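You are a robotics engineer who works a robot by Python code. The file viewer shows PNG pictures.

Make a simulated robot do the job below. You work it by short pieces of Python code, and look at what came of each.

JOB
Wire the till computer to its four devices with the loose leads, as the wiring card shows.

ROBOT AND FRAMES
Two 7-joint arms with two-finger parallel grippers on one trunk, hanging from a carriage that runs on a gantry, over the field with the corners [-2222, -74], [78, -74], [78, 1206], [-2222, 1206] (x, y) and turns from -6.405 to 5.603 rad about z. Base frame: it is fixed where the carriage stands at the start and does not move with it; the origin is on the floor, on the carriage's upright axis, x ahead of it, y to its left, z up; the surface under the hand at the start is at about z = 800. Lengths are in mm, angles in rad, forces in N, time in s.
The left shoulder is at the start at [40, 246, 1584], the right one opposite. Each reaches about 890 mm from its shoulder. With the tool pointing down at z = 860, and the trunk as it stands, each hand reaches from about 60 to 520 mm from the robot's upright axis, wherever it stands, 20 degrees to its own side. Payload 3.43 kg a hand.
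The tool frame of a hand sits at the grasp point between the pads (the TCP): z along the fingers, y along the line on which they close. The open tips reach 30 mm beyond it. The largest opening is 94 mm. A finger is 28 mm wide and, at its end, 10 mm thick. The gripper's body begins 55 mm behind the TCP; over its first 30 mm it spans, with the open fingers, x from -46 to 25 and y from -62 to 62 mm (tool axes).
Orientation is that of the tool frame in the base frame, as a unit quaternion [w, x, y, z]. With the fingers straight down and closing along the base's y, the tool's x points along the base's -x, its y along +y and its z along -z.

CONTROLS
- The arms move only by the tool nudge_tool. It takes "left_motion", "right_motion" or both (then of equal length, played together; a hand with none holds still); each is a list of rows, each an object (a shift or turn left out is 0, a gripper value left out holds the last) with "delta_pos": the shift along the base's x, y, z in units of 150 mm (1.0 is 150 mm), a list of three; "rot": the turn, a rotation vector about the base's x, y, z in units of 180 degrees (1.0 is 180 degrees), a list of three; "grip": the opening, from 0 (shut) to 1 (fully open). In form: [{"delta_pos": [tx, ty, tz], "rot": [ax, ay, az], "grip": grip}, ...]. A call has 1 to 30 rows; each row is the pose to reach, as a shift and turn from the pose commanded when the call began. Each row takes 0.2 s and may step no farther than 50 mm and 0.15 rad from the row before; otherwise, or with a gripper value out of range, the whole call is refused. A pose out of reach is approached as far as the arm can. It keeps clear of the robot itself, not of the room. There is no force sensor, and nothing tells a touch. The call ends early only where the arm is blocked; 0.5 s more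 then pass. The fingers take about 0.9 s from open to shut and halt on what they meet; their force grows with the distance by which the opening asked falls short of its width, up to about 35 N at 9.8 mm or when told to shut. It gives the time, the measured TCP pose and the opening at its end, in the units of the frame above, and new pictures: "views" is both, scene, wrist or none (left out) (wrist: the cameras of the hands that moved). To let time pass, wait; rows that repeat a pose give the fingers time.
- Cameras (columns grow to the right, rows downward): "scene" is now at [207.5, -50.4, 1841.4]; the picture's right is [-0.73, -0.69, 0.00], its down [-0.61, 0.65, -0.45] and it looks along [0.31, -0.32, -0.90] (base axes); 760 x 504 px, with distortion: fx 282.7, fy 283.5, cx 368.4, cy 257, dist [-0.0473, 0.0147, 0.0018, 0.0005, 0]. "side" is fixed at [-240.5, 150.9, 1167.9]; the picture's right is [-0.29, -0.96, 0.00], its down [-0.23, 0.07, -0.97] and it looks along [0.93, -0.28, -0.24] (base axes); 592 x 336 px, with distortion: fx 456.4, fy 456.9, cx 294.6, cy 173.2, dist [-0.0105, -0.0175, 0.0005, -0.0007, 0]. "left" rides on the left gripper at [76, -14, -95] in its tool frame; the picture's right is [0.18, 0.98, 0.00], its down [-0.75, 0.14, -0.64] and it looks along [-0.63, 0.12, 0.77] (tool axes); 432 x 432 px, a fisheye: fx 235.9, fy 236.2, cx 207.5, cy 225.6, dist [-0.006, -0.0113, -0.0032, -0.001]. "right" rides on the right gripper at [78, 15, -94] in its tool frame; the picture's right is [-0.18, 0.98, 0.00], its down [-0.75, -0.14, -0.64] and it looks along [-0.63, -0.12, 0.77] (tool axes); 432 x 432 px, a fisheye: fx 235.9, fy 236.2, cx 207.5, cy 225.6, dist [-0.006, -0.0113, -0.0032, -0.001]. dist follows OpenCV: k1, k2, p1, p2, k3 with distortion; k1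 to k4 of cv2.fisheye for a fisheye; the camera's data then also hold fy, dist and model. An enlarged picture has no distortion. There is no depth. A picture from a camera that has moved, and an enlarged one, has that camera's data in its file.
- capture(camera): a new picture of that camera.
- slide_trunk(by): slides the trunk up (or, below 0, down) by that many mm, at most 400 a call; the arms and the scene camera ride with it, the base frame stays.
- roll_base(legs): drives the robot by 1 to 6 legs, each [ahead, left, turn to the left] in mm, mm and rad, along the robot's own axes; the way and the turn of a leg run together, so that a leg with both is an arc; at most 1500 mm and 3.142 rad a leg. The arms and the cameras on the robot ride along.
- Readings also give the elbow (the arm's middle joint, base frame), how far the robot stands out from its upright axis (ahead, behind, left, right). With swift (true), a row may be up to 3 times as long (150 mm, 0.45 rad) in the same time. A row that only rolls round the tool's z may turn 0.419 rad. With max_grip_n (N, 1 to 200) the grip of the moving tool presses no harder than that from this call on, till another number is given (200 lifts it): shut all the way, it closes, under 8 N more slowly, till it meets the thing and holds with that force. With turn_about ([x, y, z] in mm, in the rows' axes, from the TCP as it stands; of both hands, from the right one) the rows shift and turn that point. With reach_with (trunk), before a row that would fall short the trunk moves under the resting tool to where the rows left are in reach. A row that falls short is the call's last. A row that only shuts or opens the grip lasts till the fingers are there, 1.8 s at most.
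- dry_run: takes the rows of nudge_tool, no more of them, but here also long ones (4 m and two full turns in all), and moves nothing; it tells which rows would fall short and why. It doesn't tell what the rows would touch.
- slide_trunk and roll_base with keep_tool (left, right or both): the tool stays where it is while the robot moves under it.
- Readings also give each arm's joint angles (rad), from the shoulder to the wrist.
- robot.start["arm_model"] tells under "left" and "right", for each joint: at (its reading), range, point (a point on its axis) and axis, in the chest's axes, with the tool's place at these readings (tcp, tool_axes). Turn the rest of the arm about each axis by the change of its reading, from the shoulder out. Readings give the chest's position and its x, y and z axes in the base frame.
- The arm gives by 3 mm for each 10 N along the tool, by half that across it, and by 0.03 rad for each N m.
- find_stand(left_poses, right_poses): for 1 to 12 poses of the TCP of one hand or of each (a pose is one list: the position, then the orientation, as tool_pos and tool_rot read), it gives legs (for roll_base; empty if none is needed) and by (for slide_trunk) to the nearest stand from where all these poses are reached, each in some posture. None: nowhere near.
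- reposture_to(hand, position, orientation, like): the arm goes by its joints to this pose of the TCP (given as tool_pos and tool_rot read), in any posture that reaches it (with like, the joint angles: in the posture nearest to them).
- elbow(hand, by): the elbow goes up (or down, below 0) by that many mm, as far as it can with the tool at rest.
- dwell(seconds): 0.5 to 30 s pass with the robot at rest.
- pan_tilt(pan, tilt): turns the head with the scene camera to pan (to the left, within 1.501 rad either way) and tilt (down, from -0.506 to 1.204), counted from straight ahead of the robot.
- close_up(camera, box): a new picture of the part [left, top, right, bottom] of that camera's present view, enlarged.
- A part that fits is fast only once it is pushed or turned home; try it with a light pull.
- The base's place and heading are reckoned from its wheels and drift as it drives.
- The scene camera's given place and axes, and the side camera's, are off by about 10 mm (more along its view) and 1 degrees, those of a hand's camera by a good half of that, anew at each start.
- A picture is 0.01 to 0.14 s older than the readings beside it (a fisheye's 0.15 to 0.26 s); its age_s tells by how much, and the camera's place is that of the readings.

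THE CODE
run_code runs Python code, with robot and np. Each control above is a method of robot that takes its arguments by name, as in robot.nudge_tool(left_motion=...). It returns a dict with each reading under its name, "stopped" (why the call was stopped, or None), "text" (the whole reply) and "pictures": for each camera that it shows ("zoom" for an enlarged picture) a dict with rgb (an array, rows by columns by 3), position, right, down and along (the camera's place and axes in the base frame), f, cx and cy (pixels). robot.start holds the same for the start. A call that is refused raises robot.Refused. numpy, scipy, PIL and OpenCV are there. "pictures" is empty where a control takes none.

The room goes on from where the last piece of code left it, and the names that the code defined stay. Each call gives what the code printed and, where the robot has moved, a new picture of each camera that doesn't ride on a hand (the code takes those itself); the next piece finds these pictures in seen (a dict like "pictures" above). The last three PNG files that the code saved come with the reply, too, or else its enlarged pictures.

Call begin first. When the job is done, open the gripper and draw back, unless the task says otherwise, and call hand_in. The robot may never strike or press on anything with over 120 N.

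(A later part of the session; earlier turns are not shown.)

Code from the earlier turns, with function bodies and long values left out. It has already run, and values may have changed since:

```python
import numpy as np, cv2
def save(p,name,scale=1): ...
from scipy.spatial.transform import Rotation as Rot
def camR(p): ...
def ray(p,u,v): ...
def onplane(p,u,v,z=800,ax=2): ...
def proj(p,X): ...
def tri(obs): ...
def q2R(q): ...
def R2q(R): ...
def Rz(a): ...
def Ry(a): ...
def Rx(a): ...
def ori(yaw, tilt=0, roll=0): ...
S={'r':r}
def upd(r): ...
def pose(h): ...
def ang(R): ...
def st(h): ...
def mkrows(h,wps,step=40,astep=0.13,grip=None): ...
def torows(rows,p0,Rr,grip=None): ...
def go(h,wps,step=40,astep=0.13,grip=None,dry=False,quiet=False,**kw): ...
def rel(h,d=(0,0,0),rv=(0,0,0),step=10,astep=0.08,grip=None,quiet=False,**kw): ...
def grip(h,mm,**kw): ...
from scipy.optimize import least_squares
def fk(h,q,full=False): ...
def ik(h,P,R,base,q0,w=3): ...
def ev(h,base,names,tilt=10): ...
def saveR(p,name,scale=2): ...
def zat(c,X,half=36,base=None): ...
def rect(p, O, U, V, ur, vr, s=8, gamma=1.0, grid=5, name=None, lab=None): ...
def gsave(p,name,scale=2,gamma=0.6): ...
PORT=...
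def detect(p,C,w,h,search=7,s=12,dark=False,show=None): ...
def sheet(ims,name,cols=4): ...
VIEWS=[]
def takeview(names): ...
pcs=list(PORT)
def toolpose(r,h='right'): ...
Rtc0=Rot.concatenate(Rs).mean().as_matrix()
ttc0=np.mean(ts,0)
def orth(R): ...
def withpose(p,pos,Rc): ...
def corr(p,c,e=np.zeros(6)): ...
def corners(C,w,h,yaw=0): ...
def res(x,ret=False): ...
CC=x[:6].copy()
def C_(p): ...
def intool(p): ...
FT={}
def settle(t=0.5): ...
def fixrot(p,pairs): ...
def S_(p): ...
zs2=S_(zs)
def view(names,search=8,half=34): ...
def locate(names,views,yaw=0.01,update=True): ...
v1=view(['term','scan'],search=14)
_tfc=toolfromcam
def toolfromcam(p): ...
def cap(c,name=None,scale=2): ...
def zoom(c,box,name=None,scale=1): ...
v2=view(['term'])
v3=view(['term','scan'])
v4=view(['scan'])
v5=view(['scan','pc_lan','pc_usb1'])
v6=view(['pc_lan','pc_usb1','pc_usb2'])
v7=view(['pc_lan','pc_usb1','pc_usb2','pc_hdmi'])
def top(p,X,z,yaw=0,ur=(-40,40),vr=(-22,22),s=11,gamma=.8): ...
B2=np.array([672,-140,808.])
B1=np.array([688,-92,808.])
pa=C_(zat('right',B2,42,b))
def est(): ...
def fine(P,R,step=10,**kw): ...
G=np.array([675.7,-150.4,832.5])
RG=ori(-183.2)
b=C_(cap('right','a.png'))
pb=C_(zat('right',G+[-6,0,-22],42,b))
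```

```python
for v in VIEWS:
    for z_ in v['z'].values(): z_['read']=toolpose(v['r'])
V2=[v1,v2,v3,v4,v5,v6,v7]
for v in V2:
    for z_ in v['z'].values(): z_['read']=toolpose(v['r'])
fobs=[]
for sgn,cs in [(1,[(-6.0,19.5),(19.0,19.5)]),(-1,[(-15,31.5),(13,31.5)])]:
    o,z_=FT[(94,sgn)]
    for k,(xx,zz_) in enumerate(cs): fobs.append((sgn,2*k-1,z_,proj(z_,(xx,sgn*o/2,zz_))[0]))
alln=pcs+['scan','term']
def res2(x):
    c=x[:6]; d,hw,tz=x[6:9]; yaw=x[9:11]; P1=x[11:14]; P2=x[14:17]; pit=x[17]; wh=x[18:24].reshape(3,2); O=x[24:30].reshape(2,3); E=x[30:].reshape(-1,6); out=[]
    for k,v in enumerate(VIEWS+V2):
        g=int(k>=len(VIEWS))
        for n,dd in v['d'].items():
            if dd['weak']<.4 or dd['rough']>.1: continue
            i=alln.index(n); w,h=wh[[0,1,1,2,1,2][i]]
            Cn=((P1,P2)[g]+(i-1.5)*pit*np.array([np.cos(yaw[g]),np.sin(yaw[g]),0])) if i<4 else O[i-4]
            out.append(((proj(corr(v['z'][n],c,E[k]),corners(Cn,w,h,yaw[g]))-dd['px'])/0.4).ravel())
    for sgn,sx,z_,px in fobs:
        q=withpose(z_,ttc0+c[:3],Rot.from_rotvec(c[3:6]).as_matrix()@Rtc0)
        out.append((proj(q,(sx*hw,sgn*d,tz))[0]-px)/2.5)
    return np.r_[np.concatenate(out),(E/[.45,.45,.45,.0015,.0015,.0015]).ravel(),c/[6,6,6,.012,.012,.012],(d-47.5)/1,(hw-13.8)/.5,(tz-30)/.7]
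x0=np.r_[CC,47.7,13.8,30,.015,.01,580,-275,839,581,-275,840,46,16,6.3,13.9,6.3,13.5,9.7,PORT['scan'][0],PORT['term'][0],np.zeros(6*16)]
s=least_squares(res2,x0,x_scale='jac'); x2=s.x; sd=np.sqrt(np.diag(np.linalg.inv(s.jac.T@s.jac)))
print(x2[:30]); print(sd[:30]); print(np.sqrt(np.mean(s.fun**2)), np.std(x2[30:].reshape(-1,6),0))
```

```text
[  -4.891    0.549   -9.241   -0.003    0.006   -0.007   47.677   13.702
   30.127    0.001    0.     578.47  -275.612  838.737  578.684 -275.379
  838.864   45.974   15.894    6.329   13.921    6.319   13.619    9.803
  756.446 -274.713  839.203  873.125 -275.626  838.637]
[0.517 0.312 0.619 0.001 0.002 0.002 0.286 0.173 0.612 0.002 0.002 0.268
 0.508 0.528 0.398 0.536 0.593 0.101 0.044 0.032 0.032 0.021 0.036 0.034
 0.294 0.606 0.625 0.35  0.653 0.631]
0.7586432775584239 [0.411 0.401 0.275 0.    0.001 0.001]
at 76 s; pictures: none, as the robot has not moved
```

```python
CC=x2[:6].copy()
for i,n in enumerate(pcs): PORT[n]=[x2[14:17]+(i-1.5)*x2[17]*np.array([1,0,0]),*x2[18:24].reshape(3,2)[[0,1,1,2][i]]]
PORT['scan']=[x2[24:27].copy(),13.92,6.32]; PORT['term']=[x2[27:30].copy(),13.62,9.8]
print(PORT)
pa=corr(pa,CC) if False else pa
b=C_(cap('right')); pb=C_(zat('right',G+[-6,0,-22],42,b)); i1=top(pb,G,812.5,-3.2)
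fine(G+[0,0,1],RG)
b=C_(cap('right')); pc_=C_(zat('right',G+[-6,0,-22],48,b)); i2=top(pc_,G,812.5,-3.2)
sheet([i1,i2],'a.png',1)
zs=S_(zat('side',G+[0,0,-20],49,S_(cap('side')))); save(zs,'b.png',1.6)
```

```text
{'pc_hdmi': [array([ 509.723, -275.379,  838.864]), np.float64(15.89360849655878), np.float64(6.328920438446811)], 'pc_usb2': [array([ 555.697, -275.379,  838.864]), np.float64(13.921057733826032), np.float64(6.318826994648736)], 'pc_usb1': [array([ 601.671, -275.379,  838.864]), np.float64(13.921057733826032), np.float64(6.318826994648736)], 'pc_lan': [array([ 647.644, -275.379,  838.864]), np.float64(13.618638425069959), np.float64(9.803475536578503)], 'scan': [array([ 756.446, -274.713,  839.203]), 13.92, 6.32], 'term': [array([ 873.125, -275.626,  838.637]), 13.62, 9.8]}
at [ 675.844 -152.45   835.305] [176.61   0.09  -0.2 ] err [ 0.144 -2.05   1.805] open 35.5
at 78 s; pictures: scene, side, a.png, b.png
```

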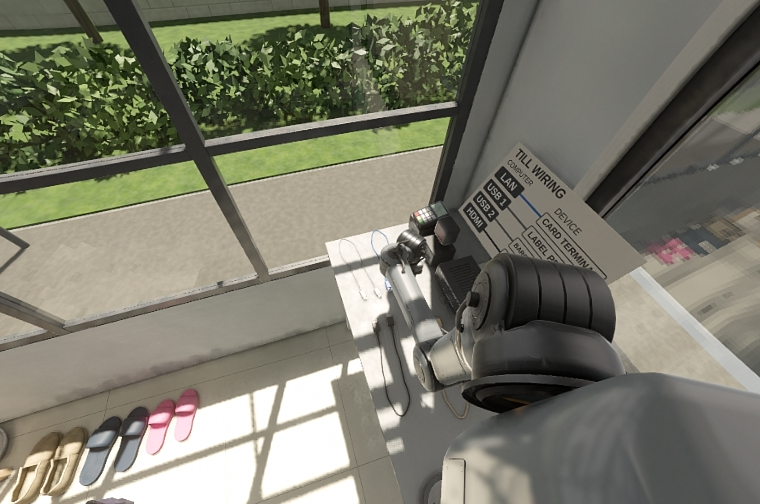

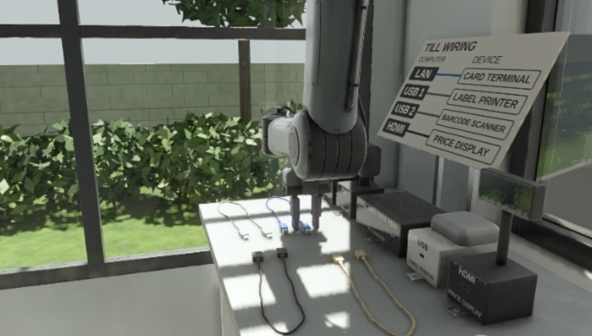

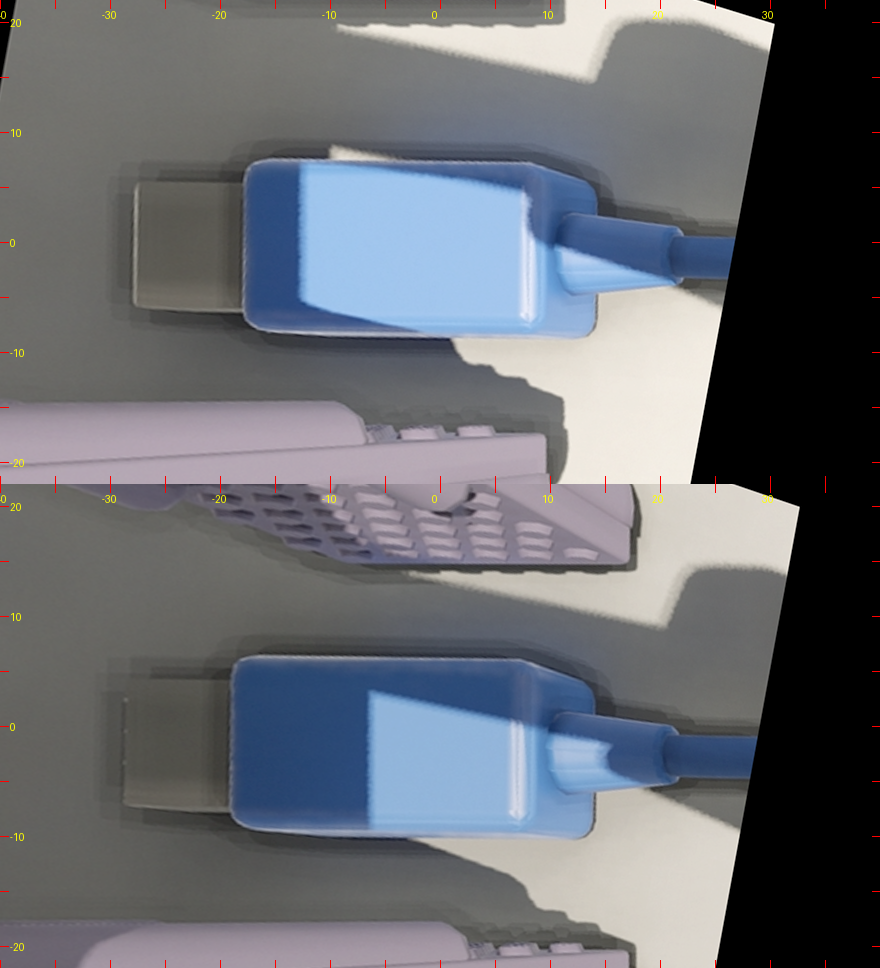

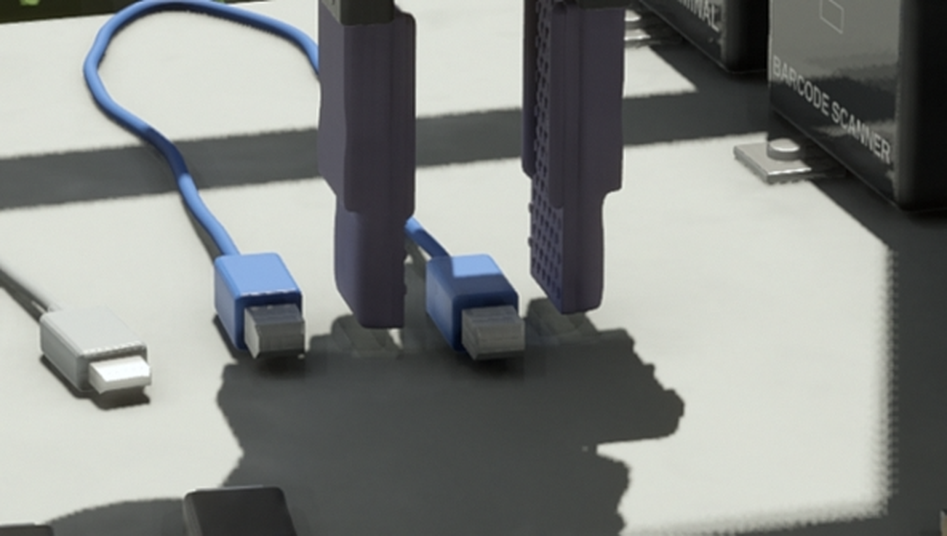

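```python
rel('right',(0,0,-4.2),step=2.5); settle(); print(est()[0])
b=C_(cap('right')); pc_=C_(zat('right',G+[-6,0,-22],48,b)); i1=top(pc_,G,812.5,-3.2)
zs=S_(zat('side',G+[0,0,-20],49,S_(cap('side')))); save(zs,'b.png',1.6)
grip('right',0); settle(); print(est()[0])
NB=[165,140,241,216]
h0=zoom('right',NB); i2=top(C_(h0),G,812.5,-3.2); gsave(h0,'c.png')
sheet([i1,i2],'a.png',1)
```

```text
right t 78.6 pos [ 676.  -152.2  830.3] yaw,tilt,roll [176.56   0.12  -0.23] open 35.5 q [0.035, 0.026, 1.1, 1.522, 1.002, -1.553, 2.149] elb [357.0, -67.4, 1056.2] chest [77.8, 15.3, 1392.7] base [77.2, 16.6, 1.041]
[ 675.964 -151.716  830.358]
right t 80.0 pos [ 675.8 -152.2  830.2] yaw,tilt,roll [177.02   0.12  -0.23] open 15.0 q [0.033, 0.024, 1.1, 1.524, 0.997, -1.553, 2.143] elb [357.0, -67.4, 1056.2] chest [77.8, 15.3, 1392.7] base [77.2, 16.6, 1.041]
[ 676.103 -151.864  829.984]
at 81 s; pictures: scene, side, b.png, c.png, a.png
```

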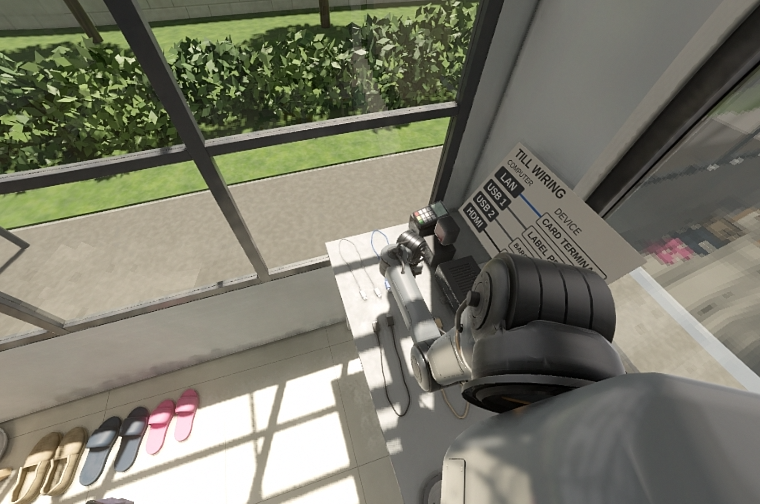

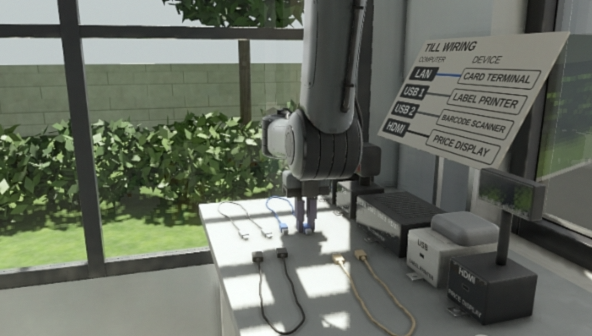

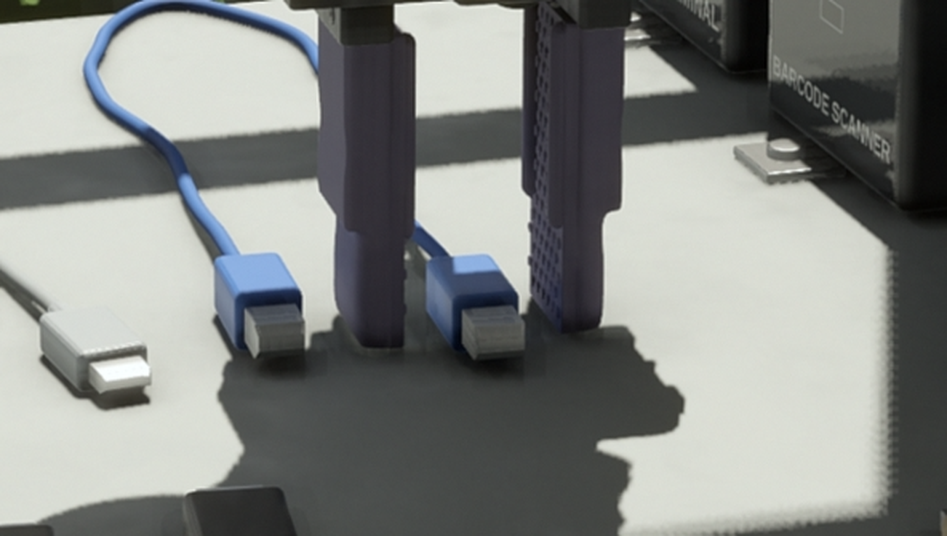

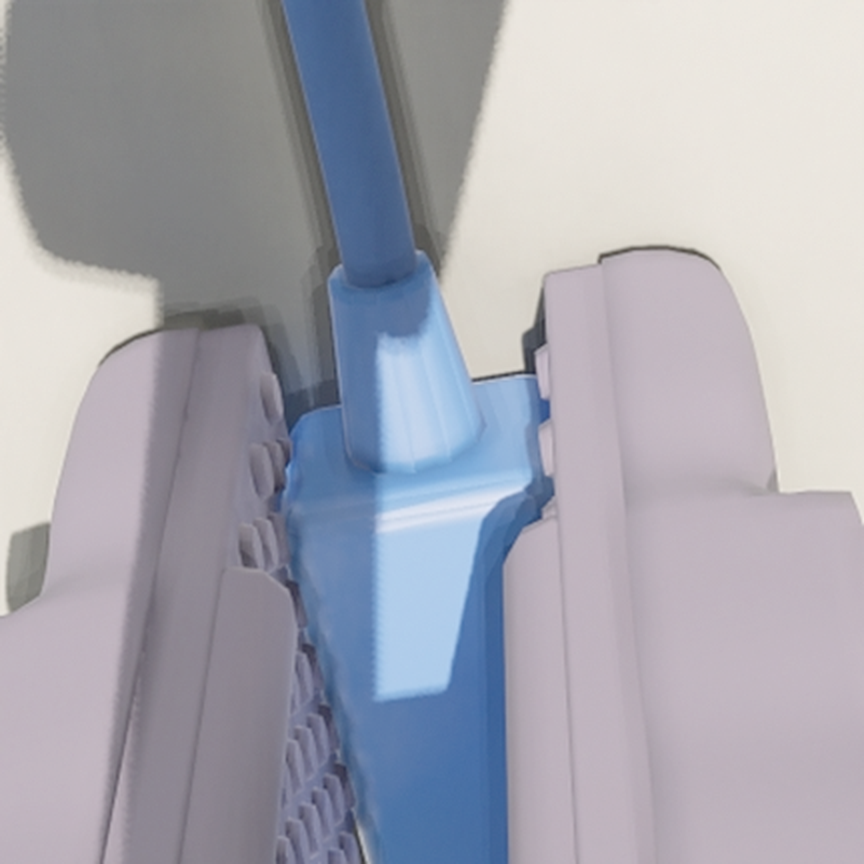

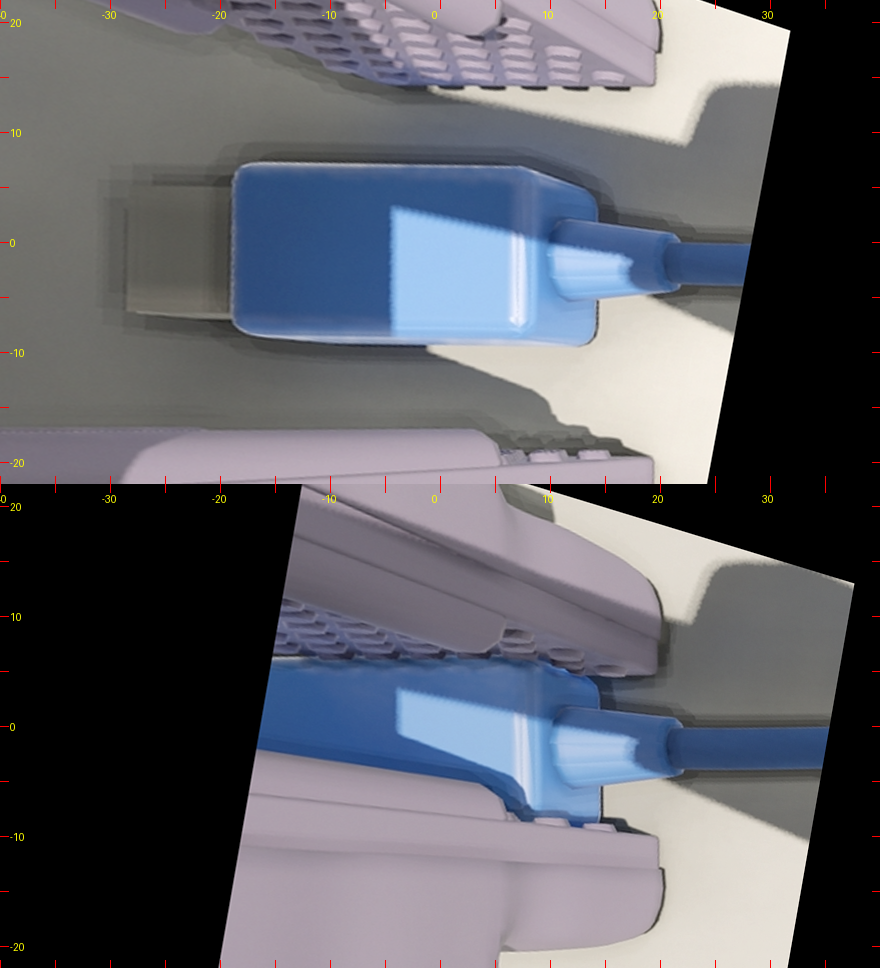

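```python
def inhand(zt,X=(-20,0,20),half=38,ur=(-45,15),vr=(-16,16),s=14,gamma=.7):
    b=intool(cap('right')); z_=zat('right',X,half,b)
    return z_,rect(intool(z_),(0,0,zt),(1,0,0),(0,-1,0),ur,vr,s=s,gamma=gamma)
n0,i1=inhand(20.4)
rel('right',(0,0,40),step=8); settle()
n1,i2=inhand(20.4); sheet([i1,i2],'a.png',1)
cap('right','b.png')
zs=S_(zat('side',pose('right')[0]+[0,0,-20],49,S_(cap('side')))); save(zs,'c.png',1.6)
```

```text
right t 81.9 pos [ 675.5 -151.5  871.4] yaw,tilt,roll [177.02   0.12  -0.23] open 15.0 q [-0.108, 0.084, 0.948, 1.644, 1.07, -1.731, 2.232] elb [348.7, -116.4, 1058.6] chest [77.8, 15.3, 1392.7] base [77.2, 16.6, 1.041]
at 82 s; pictures: scene, side, a.png, b.png, c.png
```

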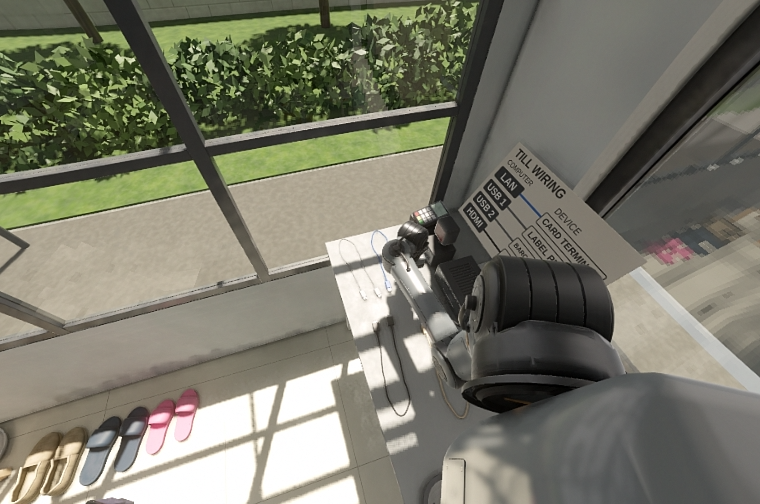

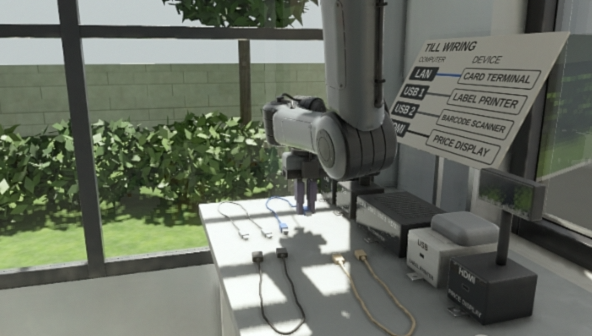

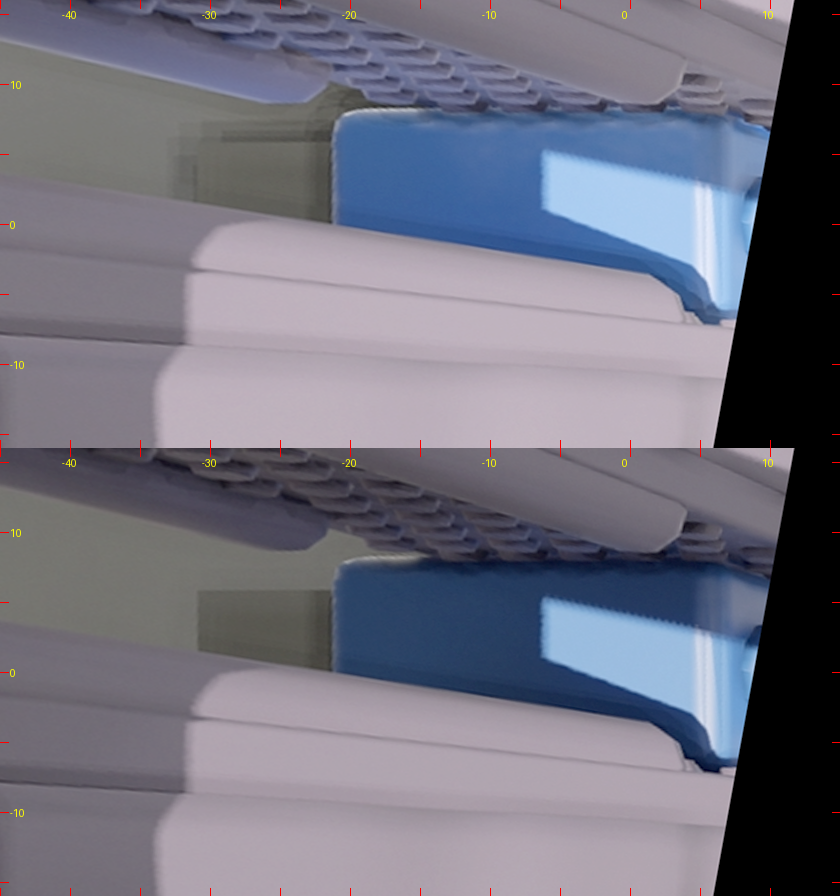

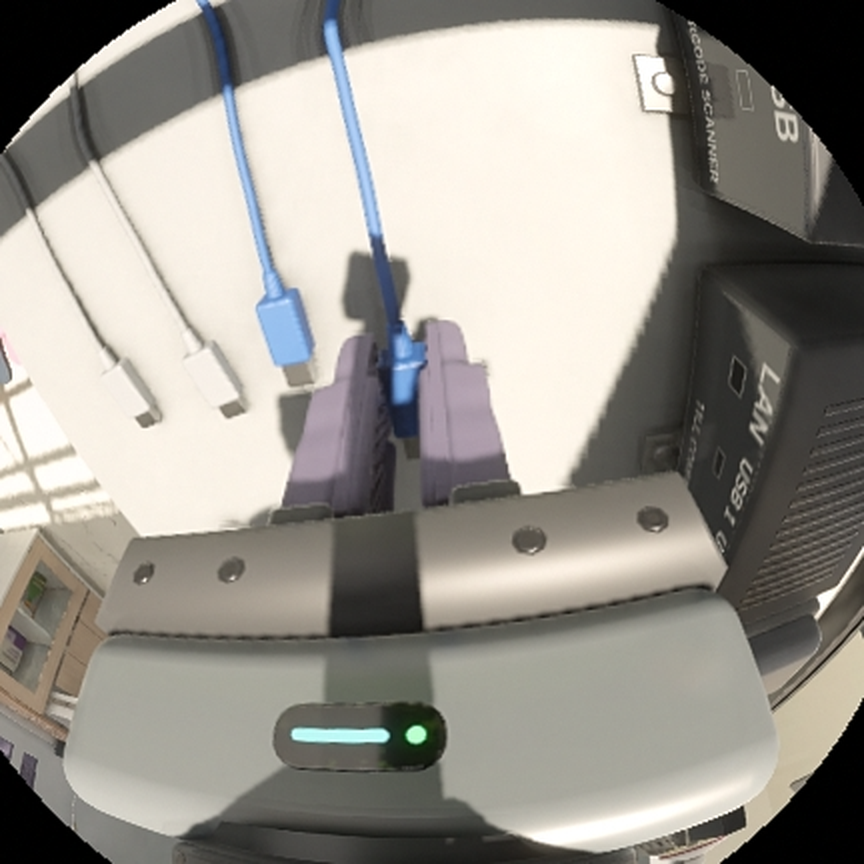

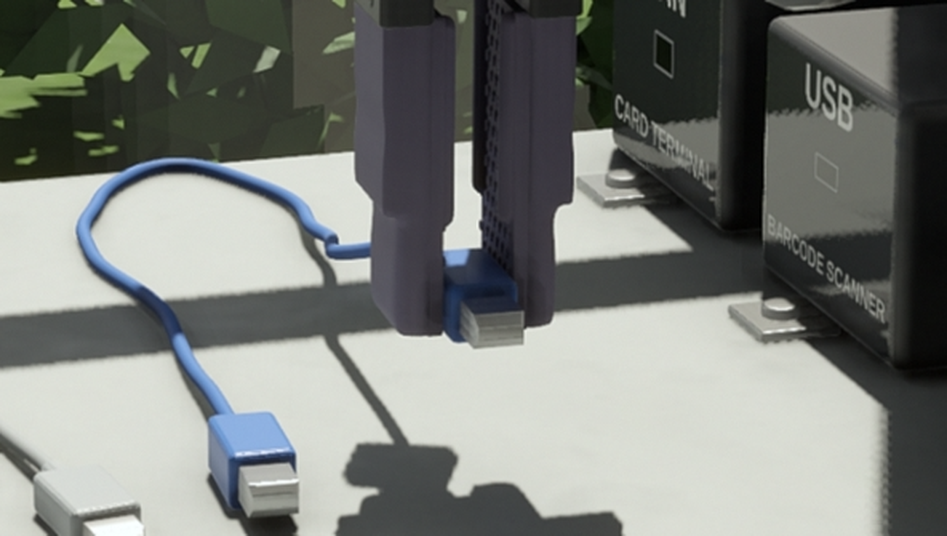

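```python
go('right',[((740,-160,930),ori(-165)),((800,-170,950),ori(-135))],step=15,astep=0.07); settle()
cap('right','a.png'); zoom('side',[190,130,390,270],'b.png',1.5);
```

```text
right t 85.6 pos [ 798.8 -170.2  948.7] yaw,tilt,roll [-135.33   -0.34    0.39] open 15.0 q [0.042, 0.38, 1.021, 1.433, 0.66, -1.827, 1.707] elb [454.7, -123.9, 1088.9] chest [77.7, 15.4, 1392.7] base [77.2, 16.6, 1.041]
at 86 s; pictures: scene, side, a.png, b.png
```

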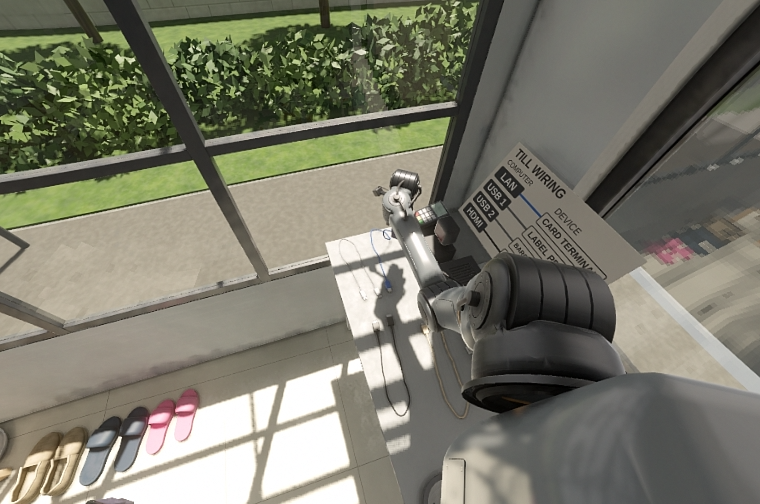

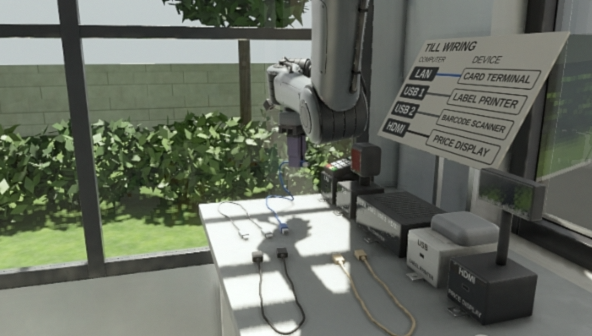

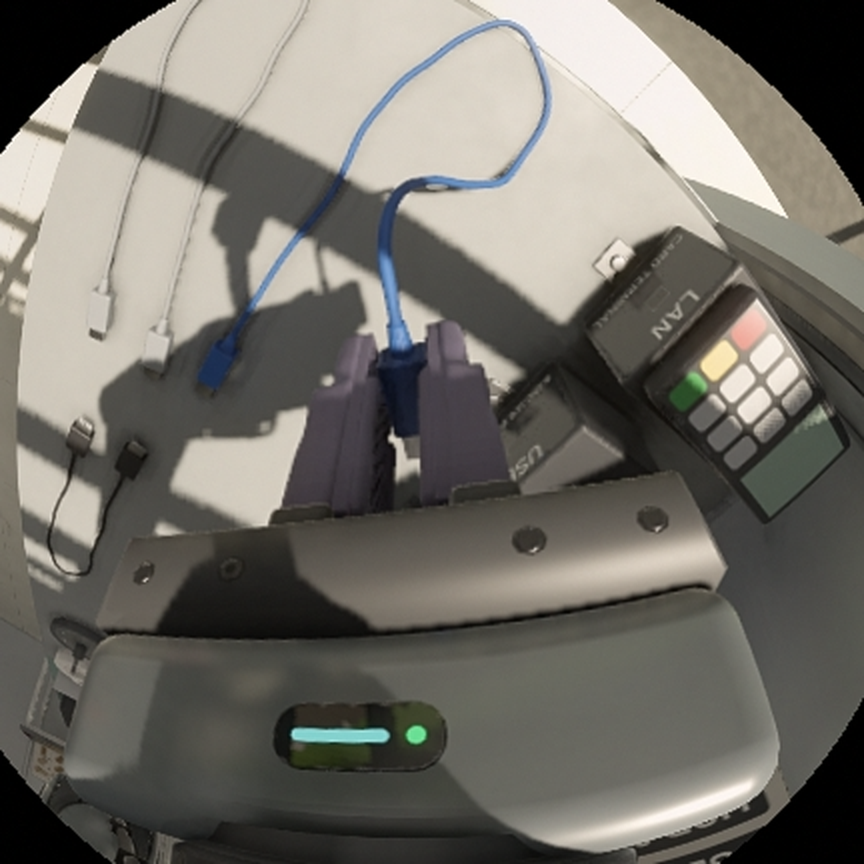

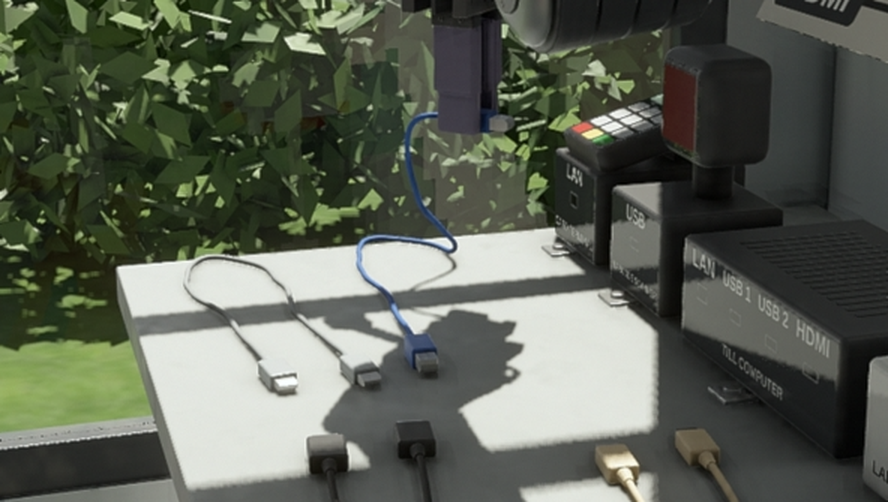

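```python
go('right',[((830,-185,925),ori(-100)),((865,-205,885),ori(-90)),((873,-215,865),ori(-90))],step=15,astep=0.07); settle()
fine((873.1,-228,863),ori(-90))
cap('right','a.png')
NOSE=dict(x=-30.8,y=0,z=20.4,w=11.7,h=8.0)
def portview(n,s=22,half=30):
    b=C_(cap('right')); z_=zat('right',PORT[n][0],half,b); zc=C_(z_)
    return z_,rect(zc,PORT[n][0],(1,0,0),(0,0,1),(-18,18),(-18,12),s=s,gamma=.6)
z_,I=portview('term'); I.save('b.png')
zs=S_(zat('side',PORT['term'][0]+[0,15,0],49,S_(cap('side')))); gsave(zs,'c.png',1.8,.7)
```

```text
right t 89.6 pos [ 873.8 -214.2  865.1] yaw,tilt,roll [-90.  -0.   0.] open 15.0 q [0.244, 0.613, 1.213, 0.757, 0.204, -1.408, 1.138] elb [540.3, -118.6, 1140.7] chest [77.9, 15.4, 1392.7] base [77.2, 16.6, 1.041]
at [ 875.035 -228.91   864.017] [-89.98   0.13  -0.09] err [ 1.935 -0.91   1.017] open 15.0
at 91 s; pictures: scene, side, a.png, b.png, c.png
```

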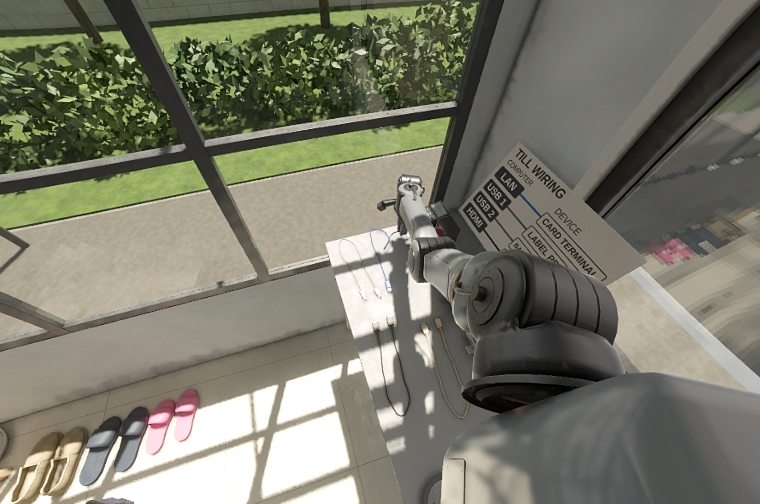

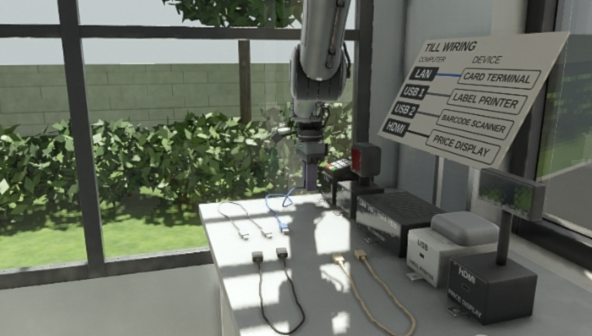

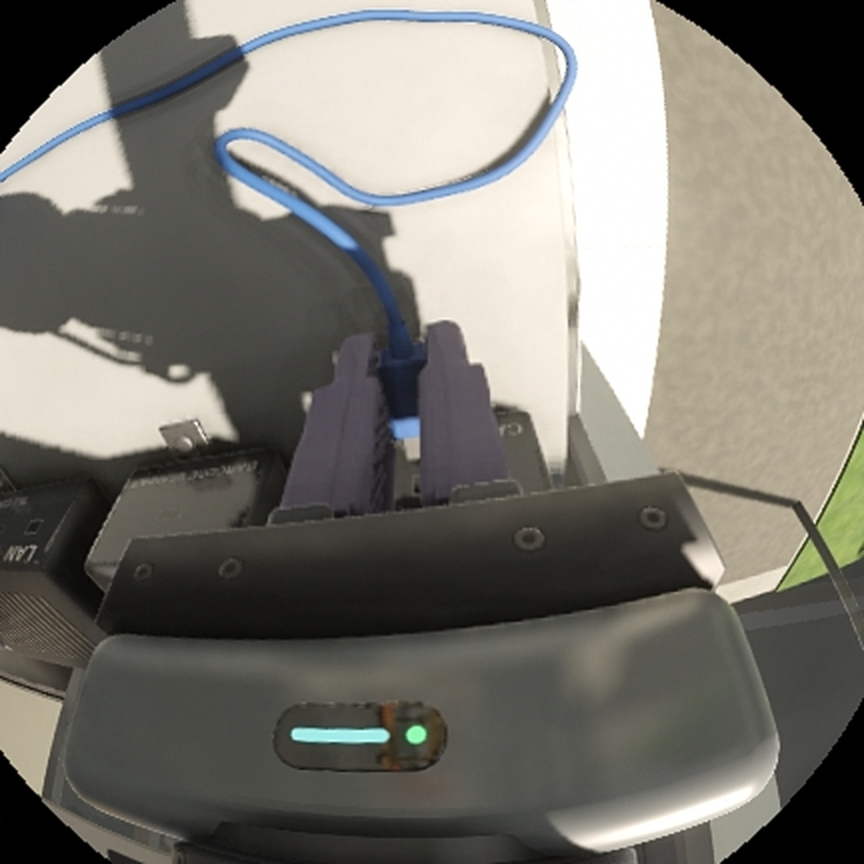

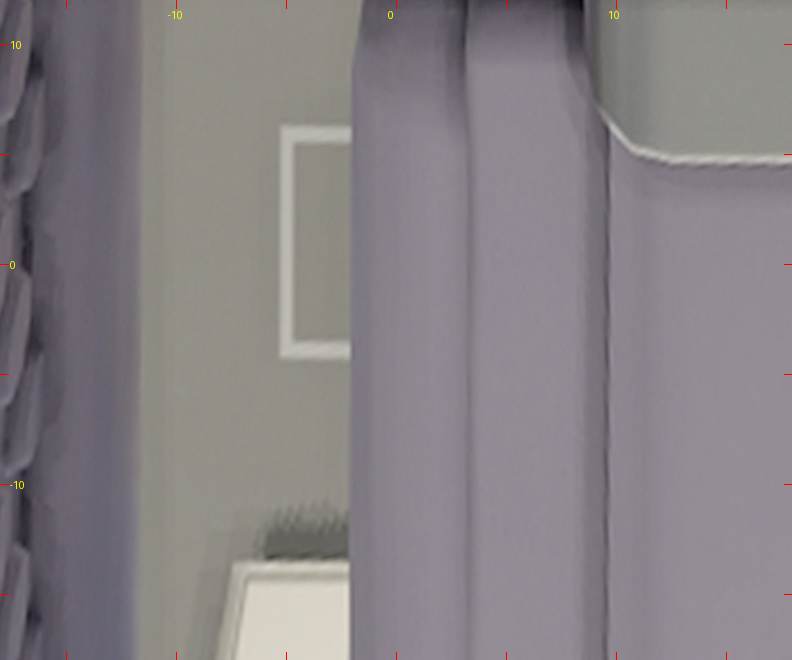

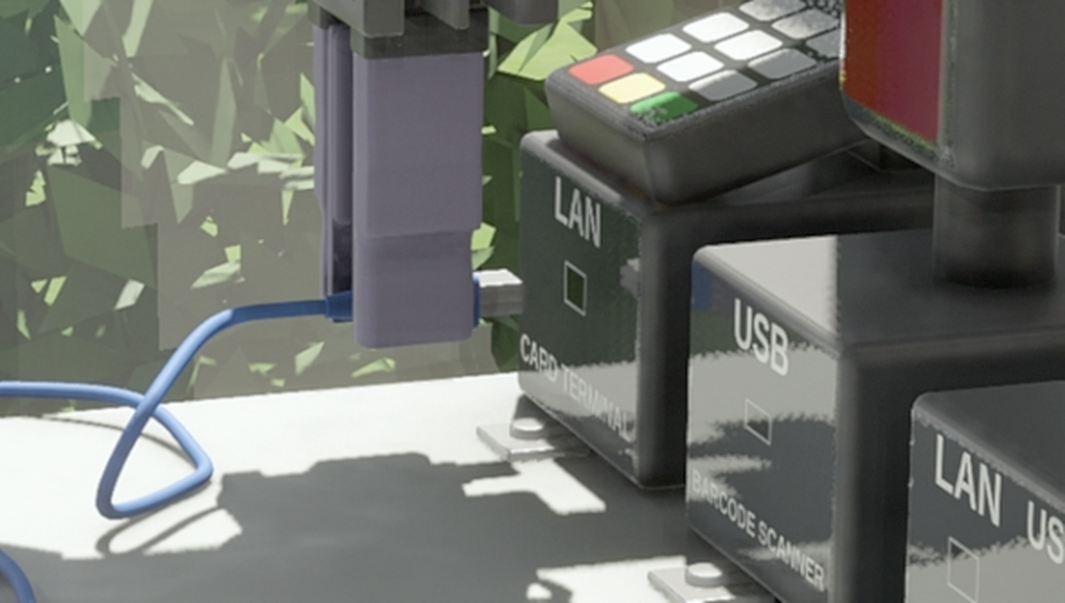

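```python
def sideview(n,wn,s=20,ur=(-45,12),vr=(-14,14),gamma=.7):
    C=PORT[n][0]; z_=S_(zat('side',C+[0,12,0],45,S_(cap('side'))))
    # refine rotation on the port frame itself if it is seen
    return z_,rect(z_,C+[-wn/2,0,0],(0,-1,0),(0,0,1),ur,vr,s=s,gamma=gamma)
zs,I=sideview('term',11.7); I.save('a.png')
n2,i2=inhand(20.4,X=(-32,0,20),half=30,ur=(-60,-10),s=20); i2.save('b.png')
```

```text
at 91 s; pictures: a.png, b.png
```

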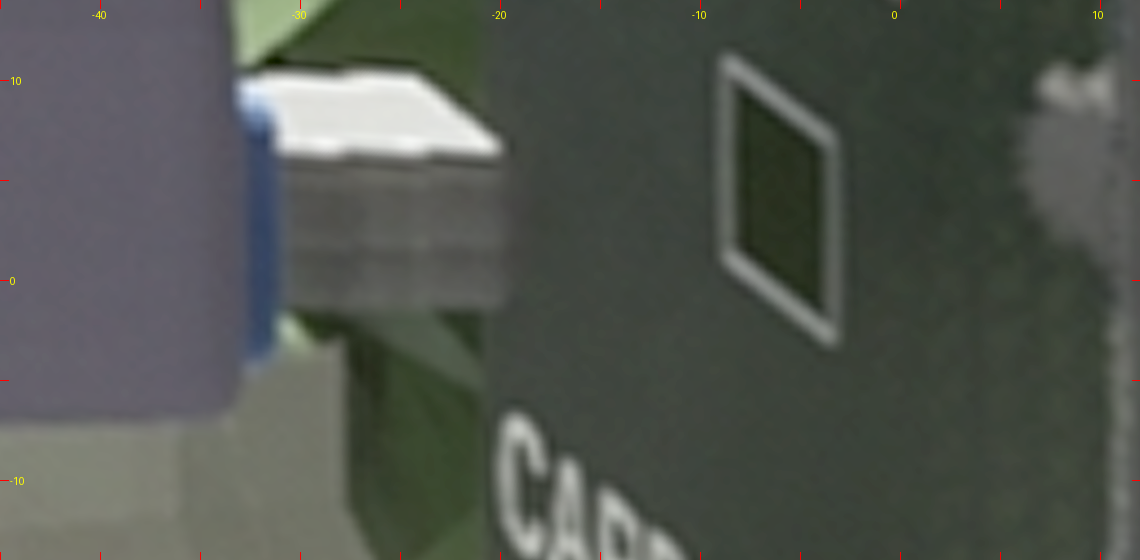

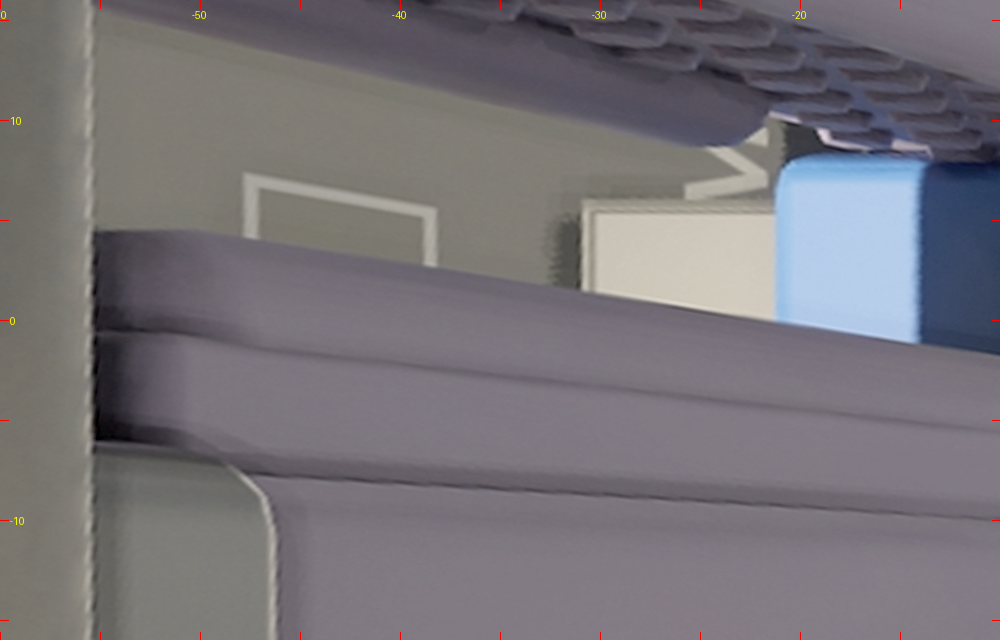

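```python
def check(n,nose,name='a.png'):
    zs,I1=sideview(n,nose['w'],ur=(-35,15))
    n2,I2=inhand(nose['z'],X=(nose['x']-2,0,nose['z']),half=30,ur=(-60,-10),vr=(-6,14),s=20)
    sheet([I1,I2],name,1); print('est',est()[0],'read',pose('right')[0],ang(pose('right')[1]).round(2),'open',S['r']['right_opening'])
rel('right',(0,-12.5,0),step=3); settle(); check('term',NOSE)
```

```text
right t 92.7 pos [ 872.9 -240.9  863.8] yaw,tilt,roll [-90.  -0.   0.] open 15.0 q [0.223, 0.654, 1.262, 0.7, 0.183, -1.384, 1.112] elb [542.7, -133.9, 1149.2] chest [77.8, 15.4, 1392.7] base [77.2, 16.6, 1.041]
est [ 873.269 -241.208  863.326] read [ 872.8 -241.1  863.8] [-90.  -0.   0.] open 15.0
at 93 s; pictures: scene, side, a.png
```

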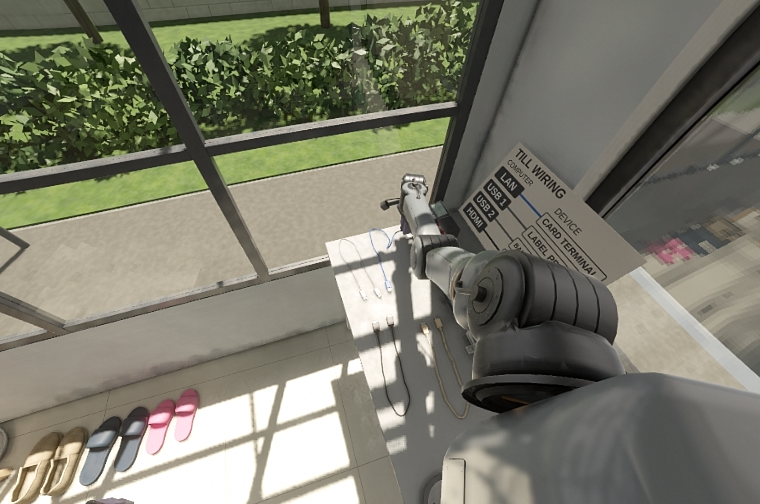

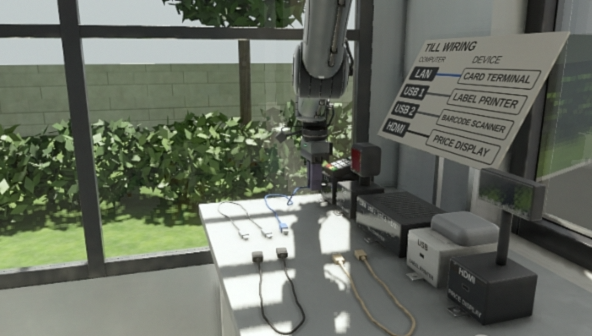

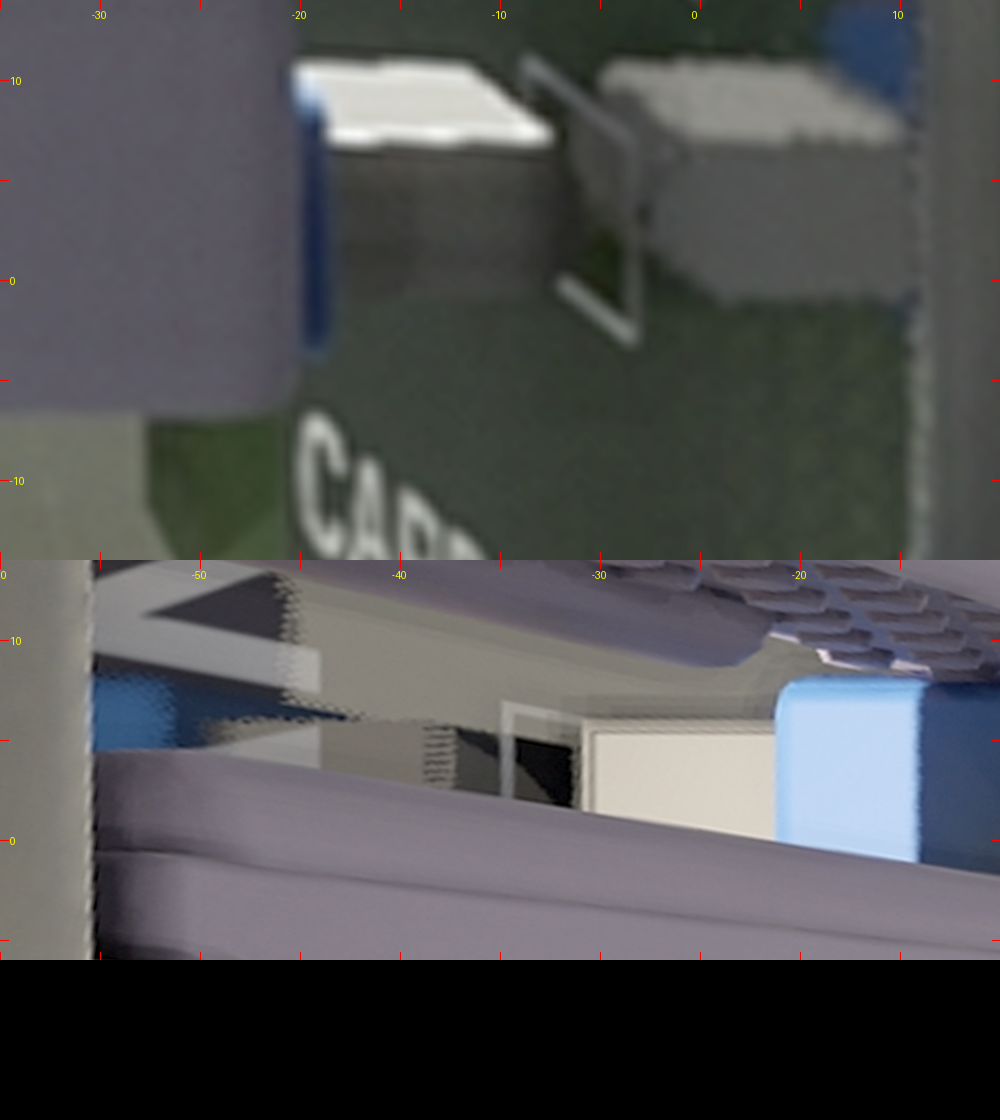

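```python
rel('right',(0.4,0,-0.6),quiet=True)
rel('right',(0,-11,0),step=1.5); settle(); check('term',NOSE)
```

```text
right t 95.5 pos [ 873.4 -250.   863.6] yaw,tilt,roll [-90.    -0.08  -0.08] open 15.0 q [0.218, 0.675, 1.283, 0.667, 0.173, -1.37, 1.101] elb [543.6, -136.1, 1155.7] chest [77.5, 16.3, 1393.1] base [77.2, 16.7, 1.041]
est [ 873.978 -250.137  863.266] read [ 873.4 -250.   863.6] [-90.    -0.08  -0.08] open 15.0
at 96 s; pictures: scene, side, a.png
```

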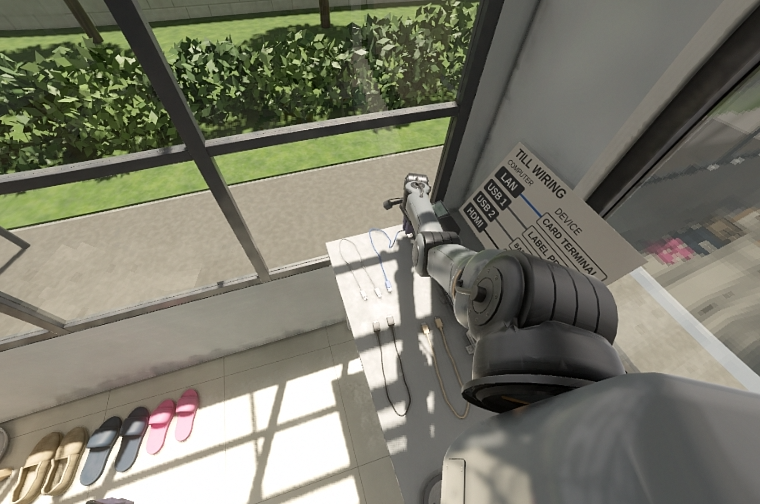

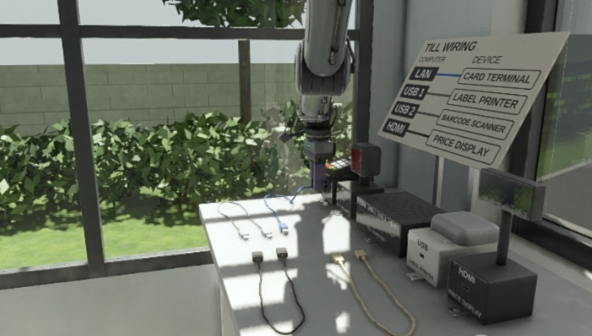

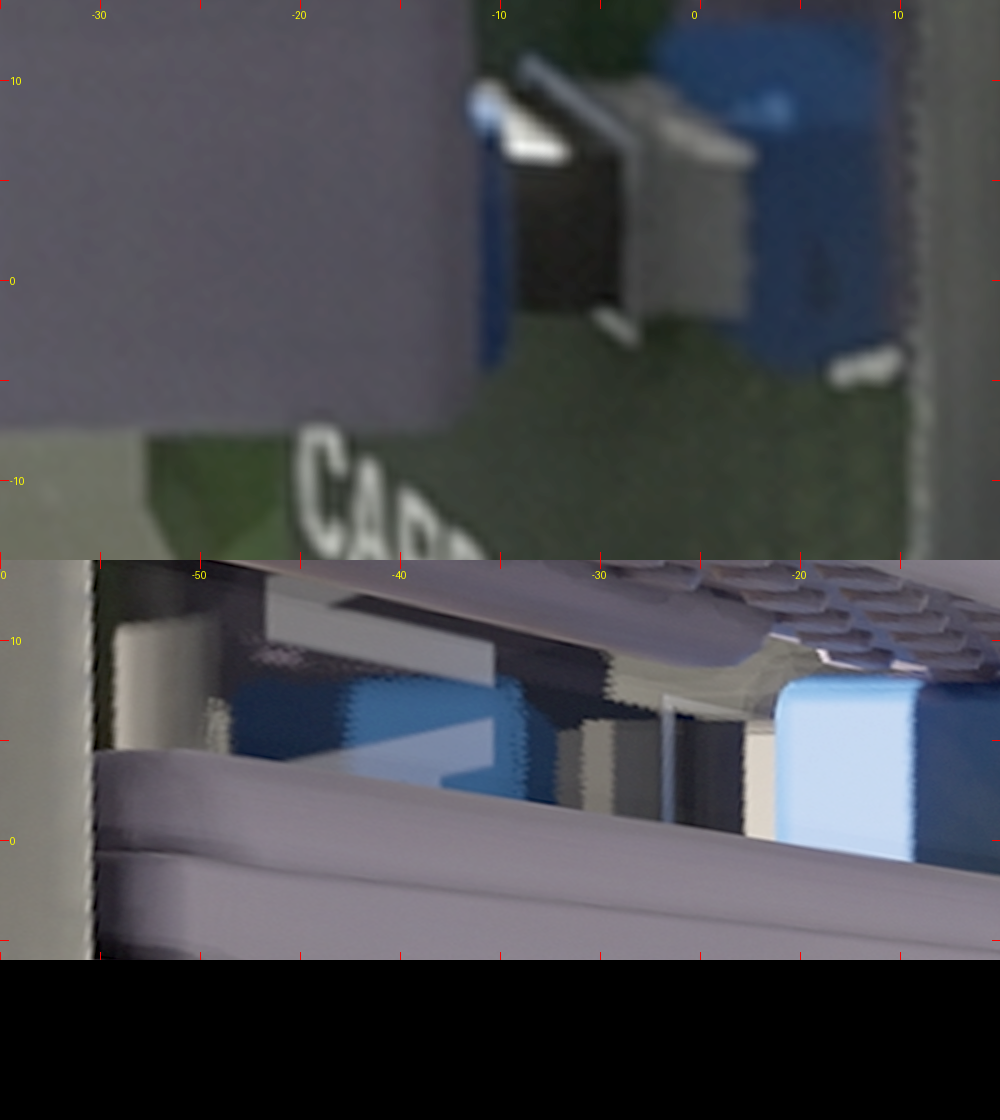

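```python
rel('right',(0,-6,0),step=1); settle(); check('term',NOSE)
```

```text
right t 97.4 pos [ 872.5 -251.1  863.8] yaw,tilt,roll [-89.84  -0.41  -0.24] open 15.0 q [0.218, 0.689, 1.293, 0.648, 0.166, -1.367, 1.096] elb [548.5, -140.0, 1160.8] chest [77.3, 17.0, 1393.4] base [77.2, 16.7, 1.043]
est [ 873.154 -251.642  863.317] read [ 872.5 -251.2  863.9] [-89.84  -0.41  -0.24] open 15.0
at 98 s; pictures: scene, side, a.png
```

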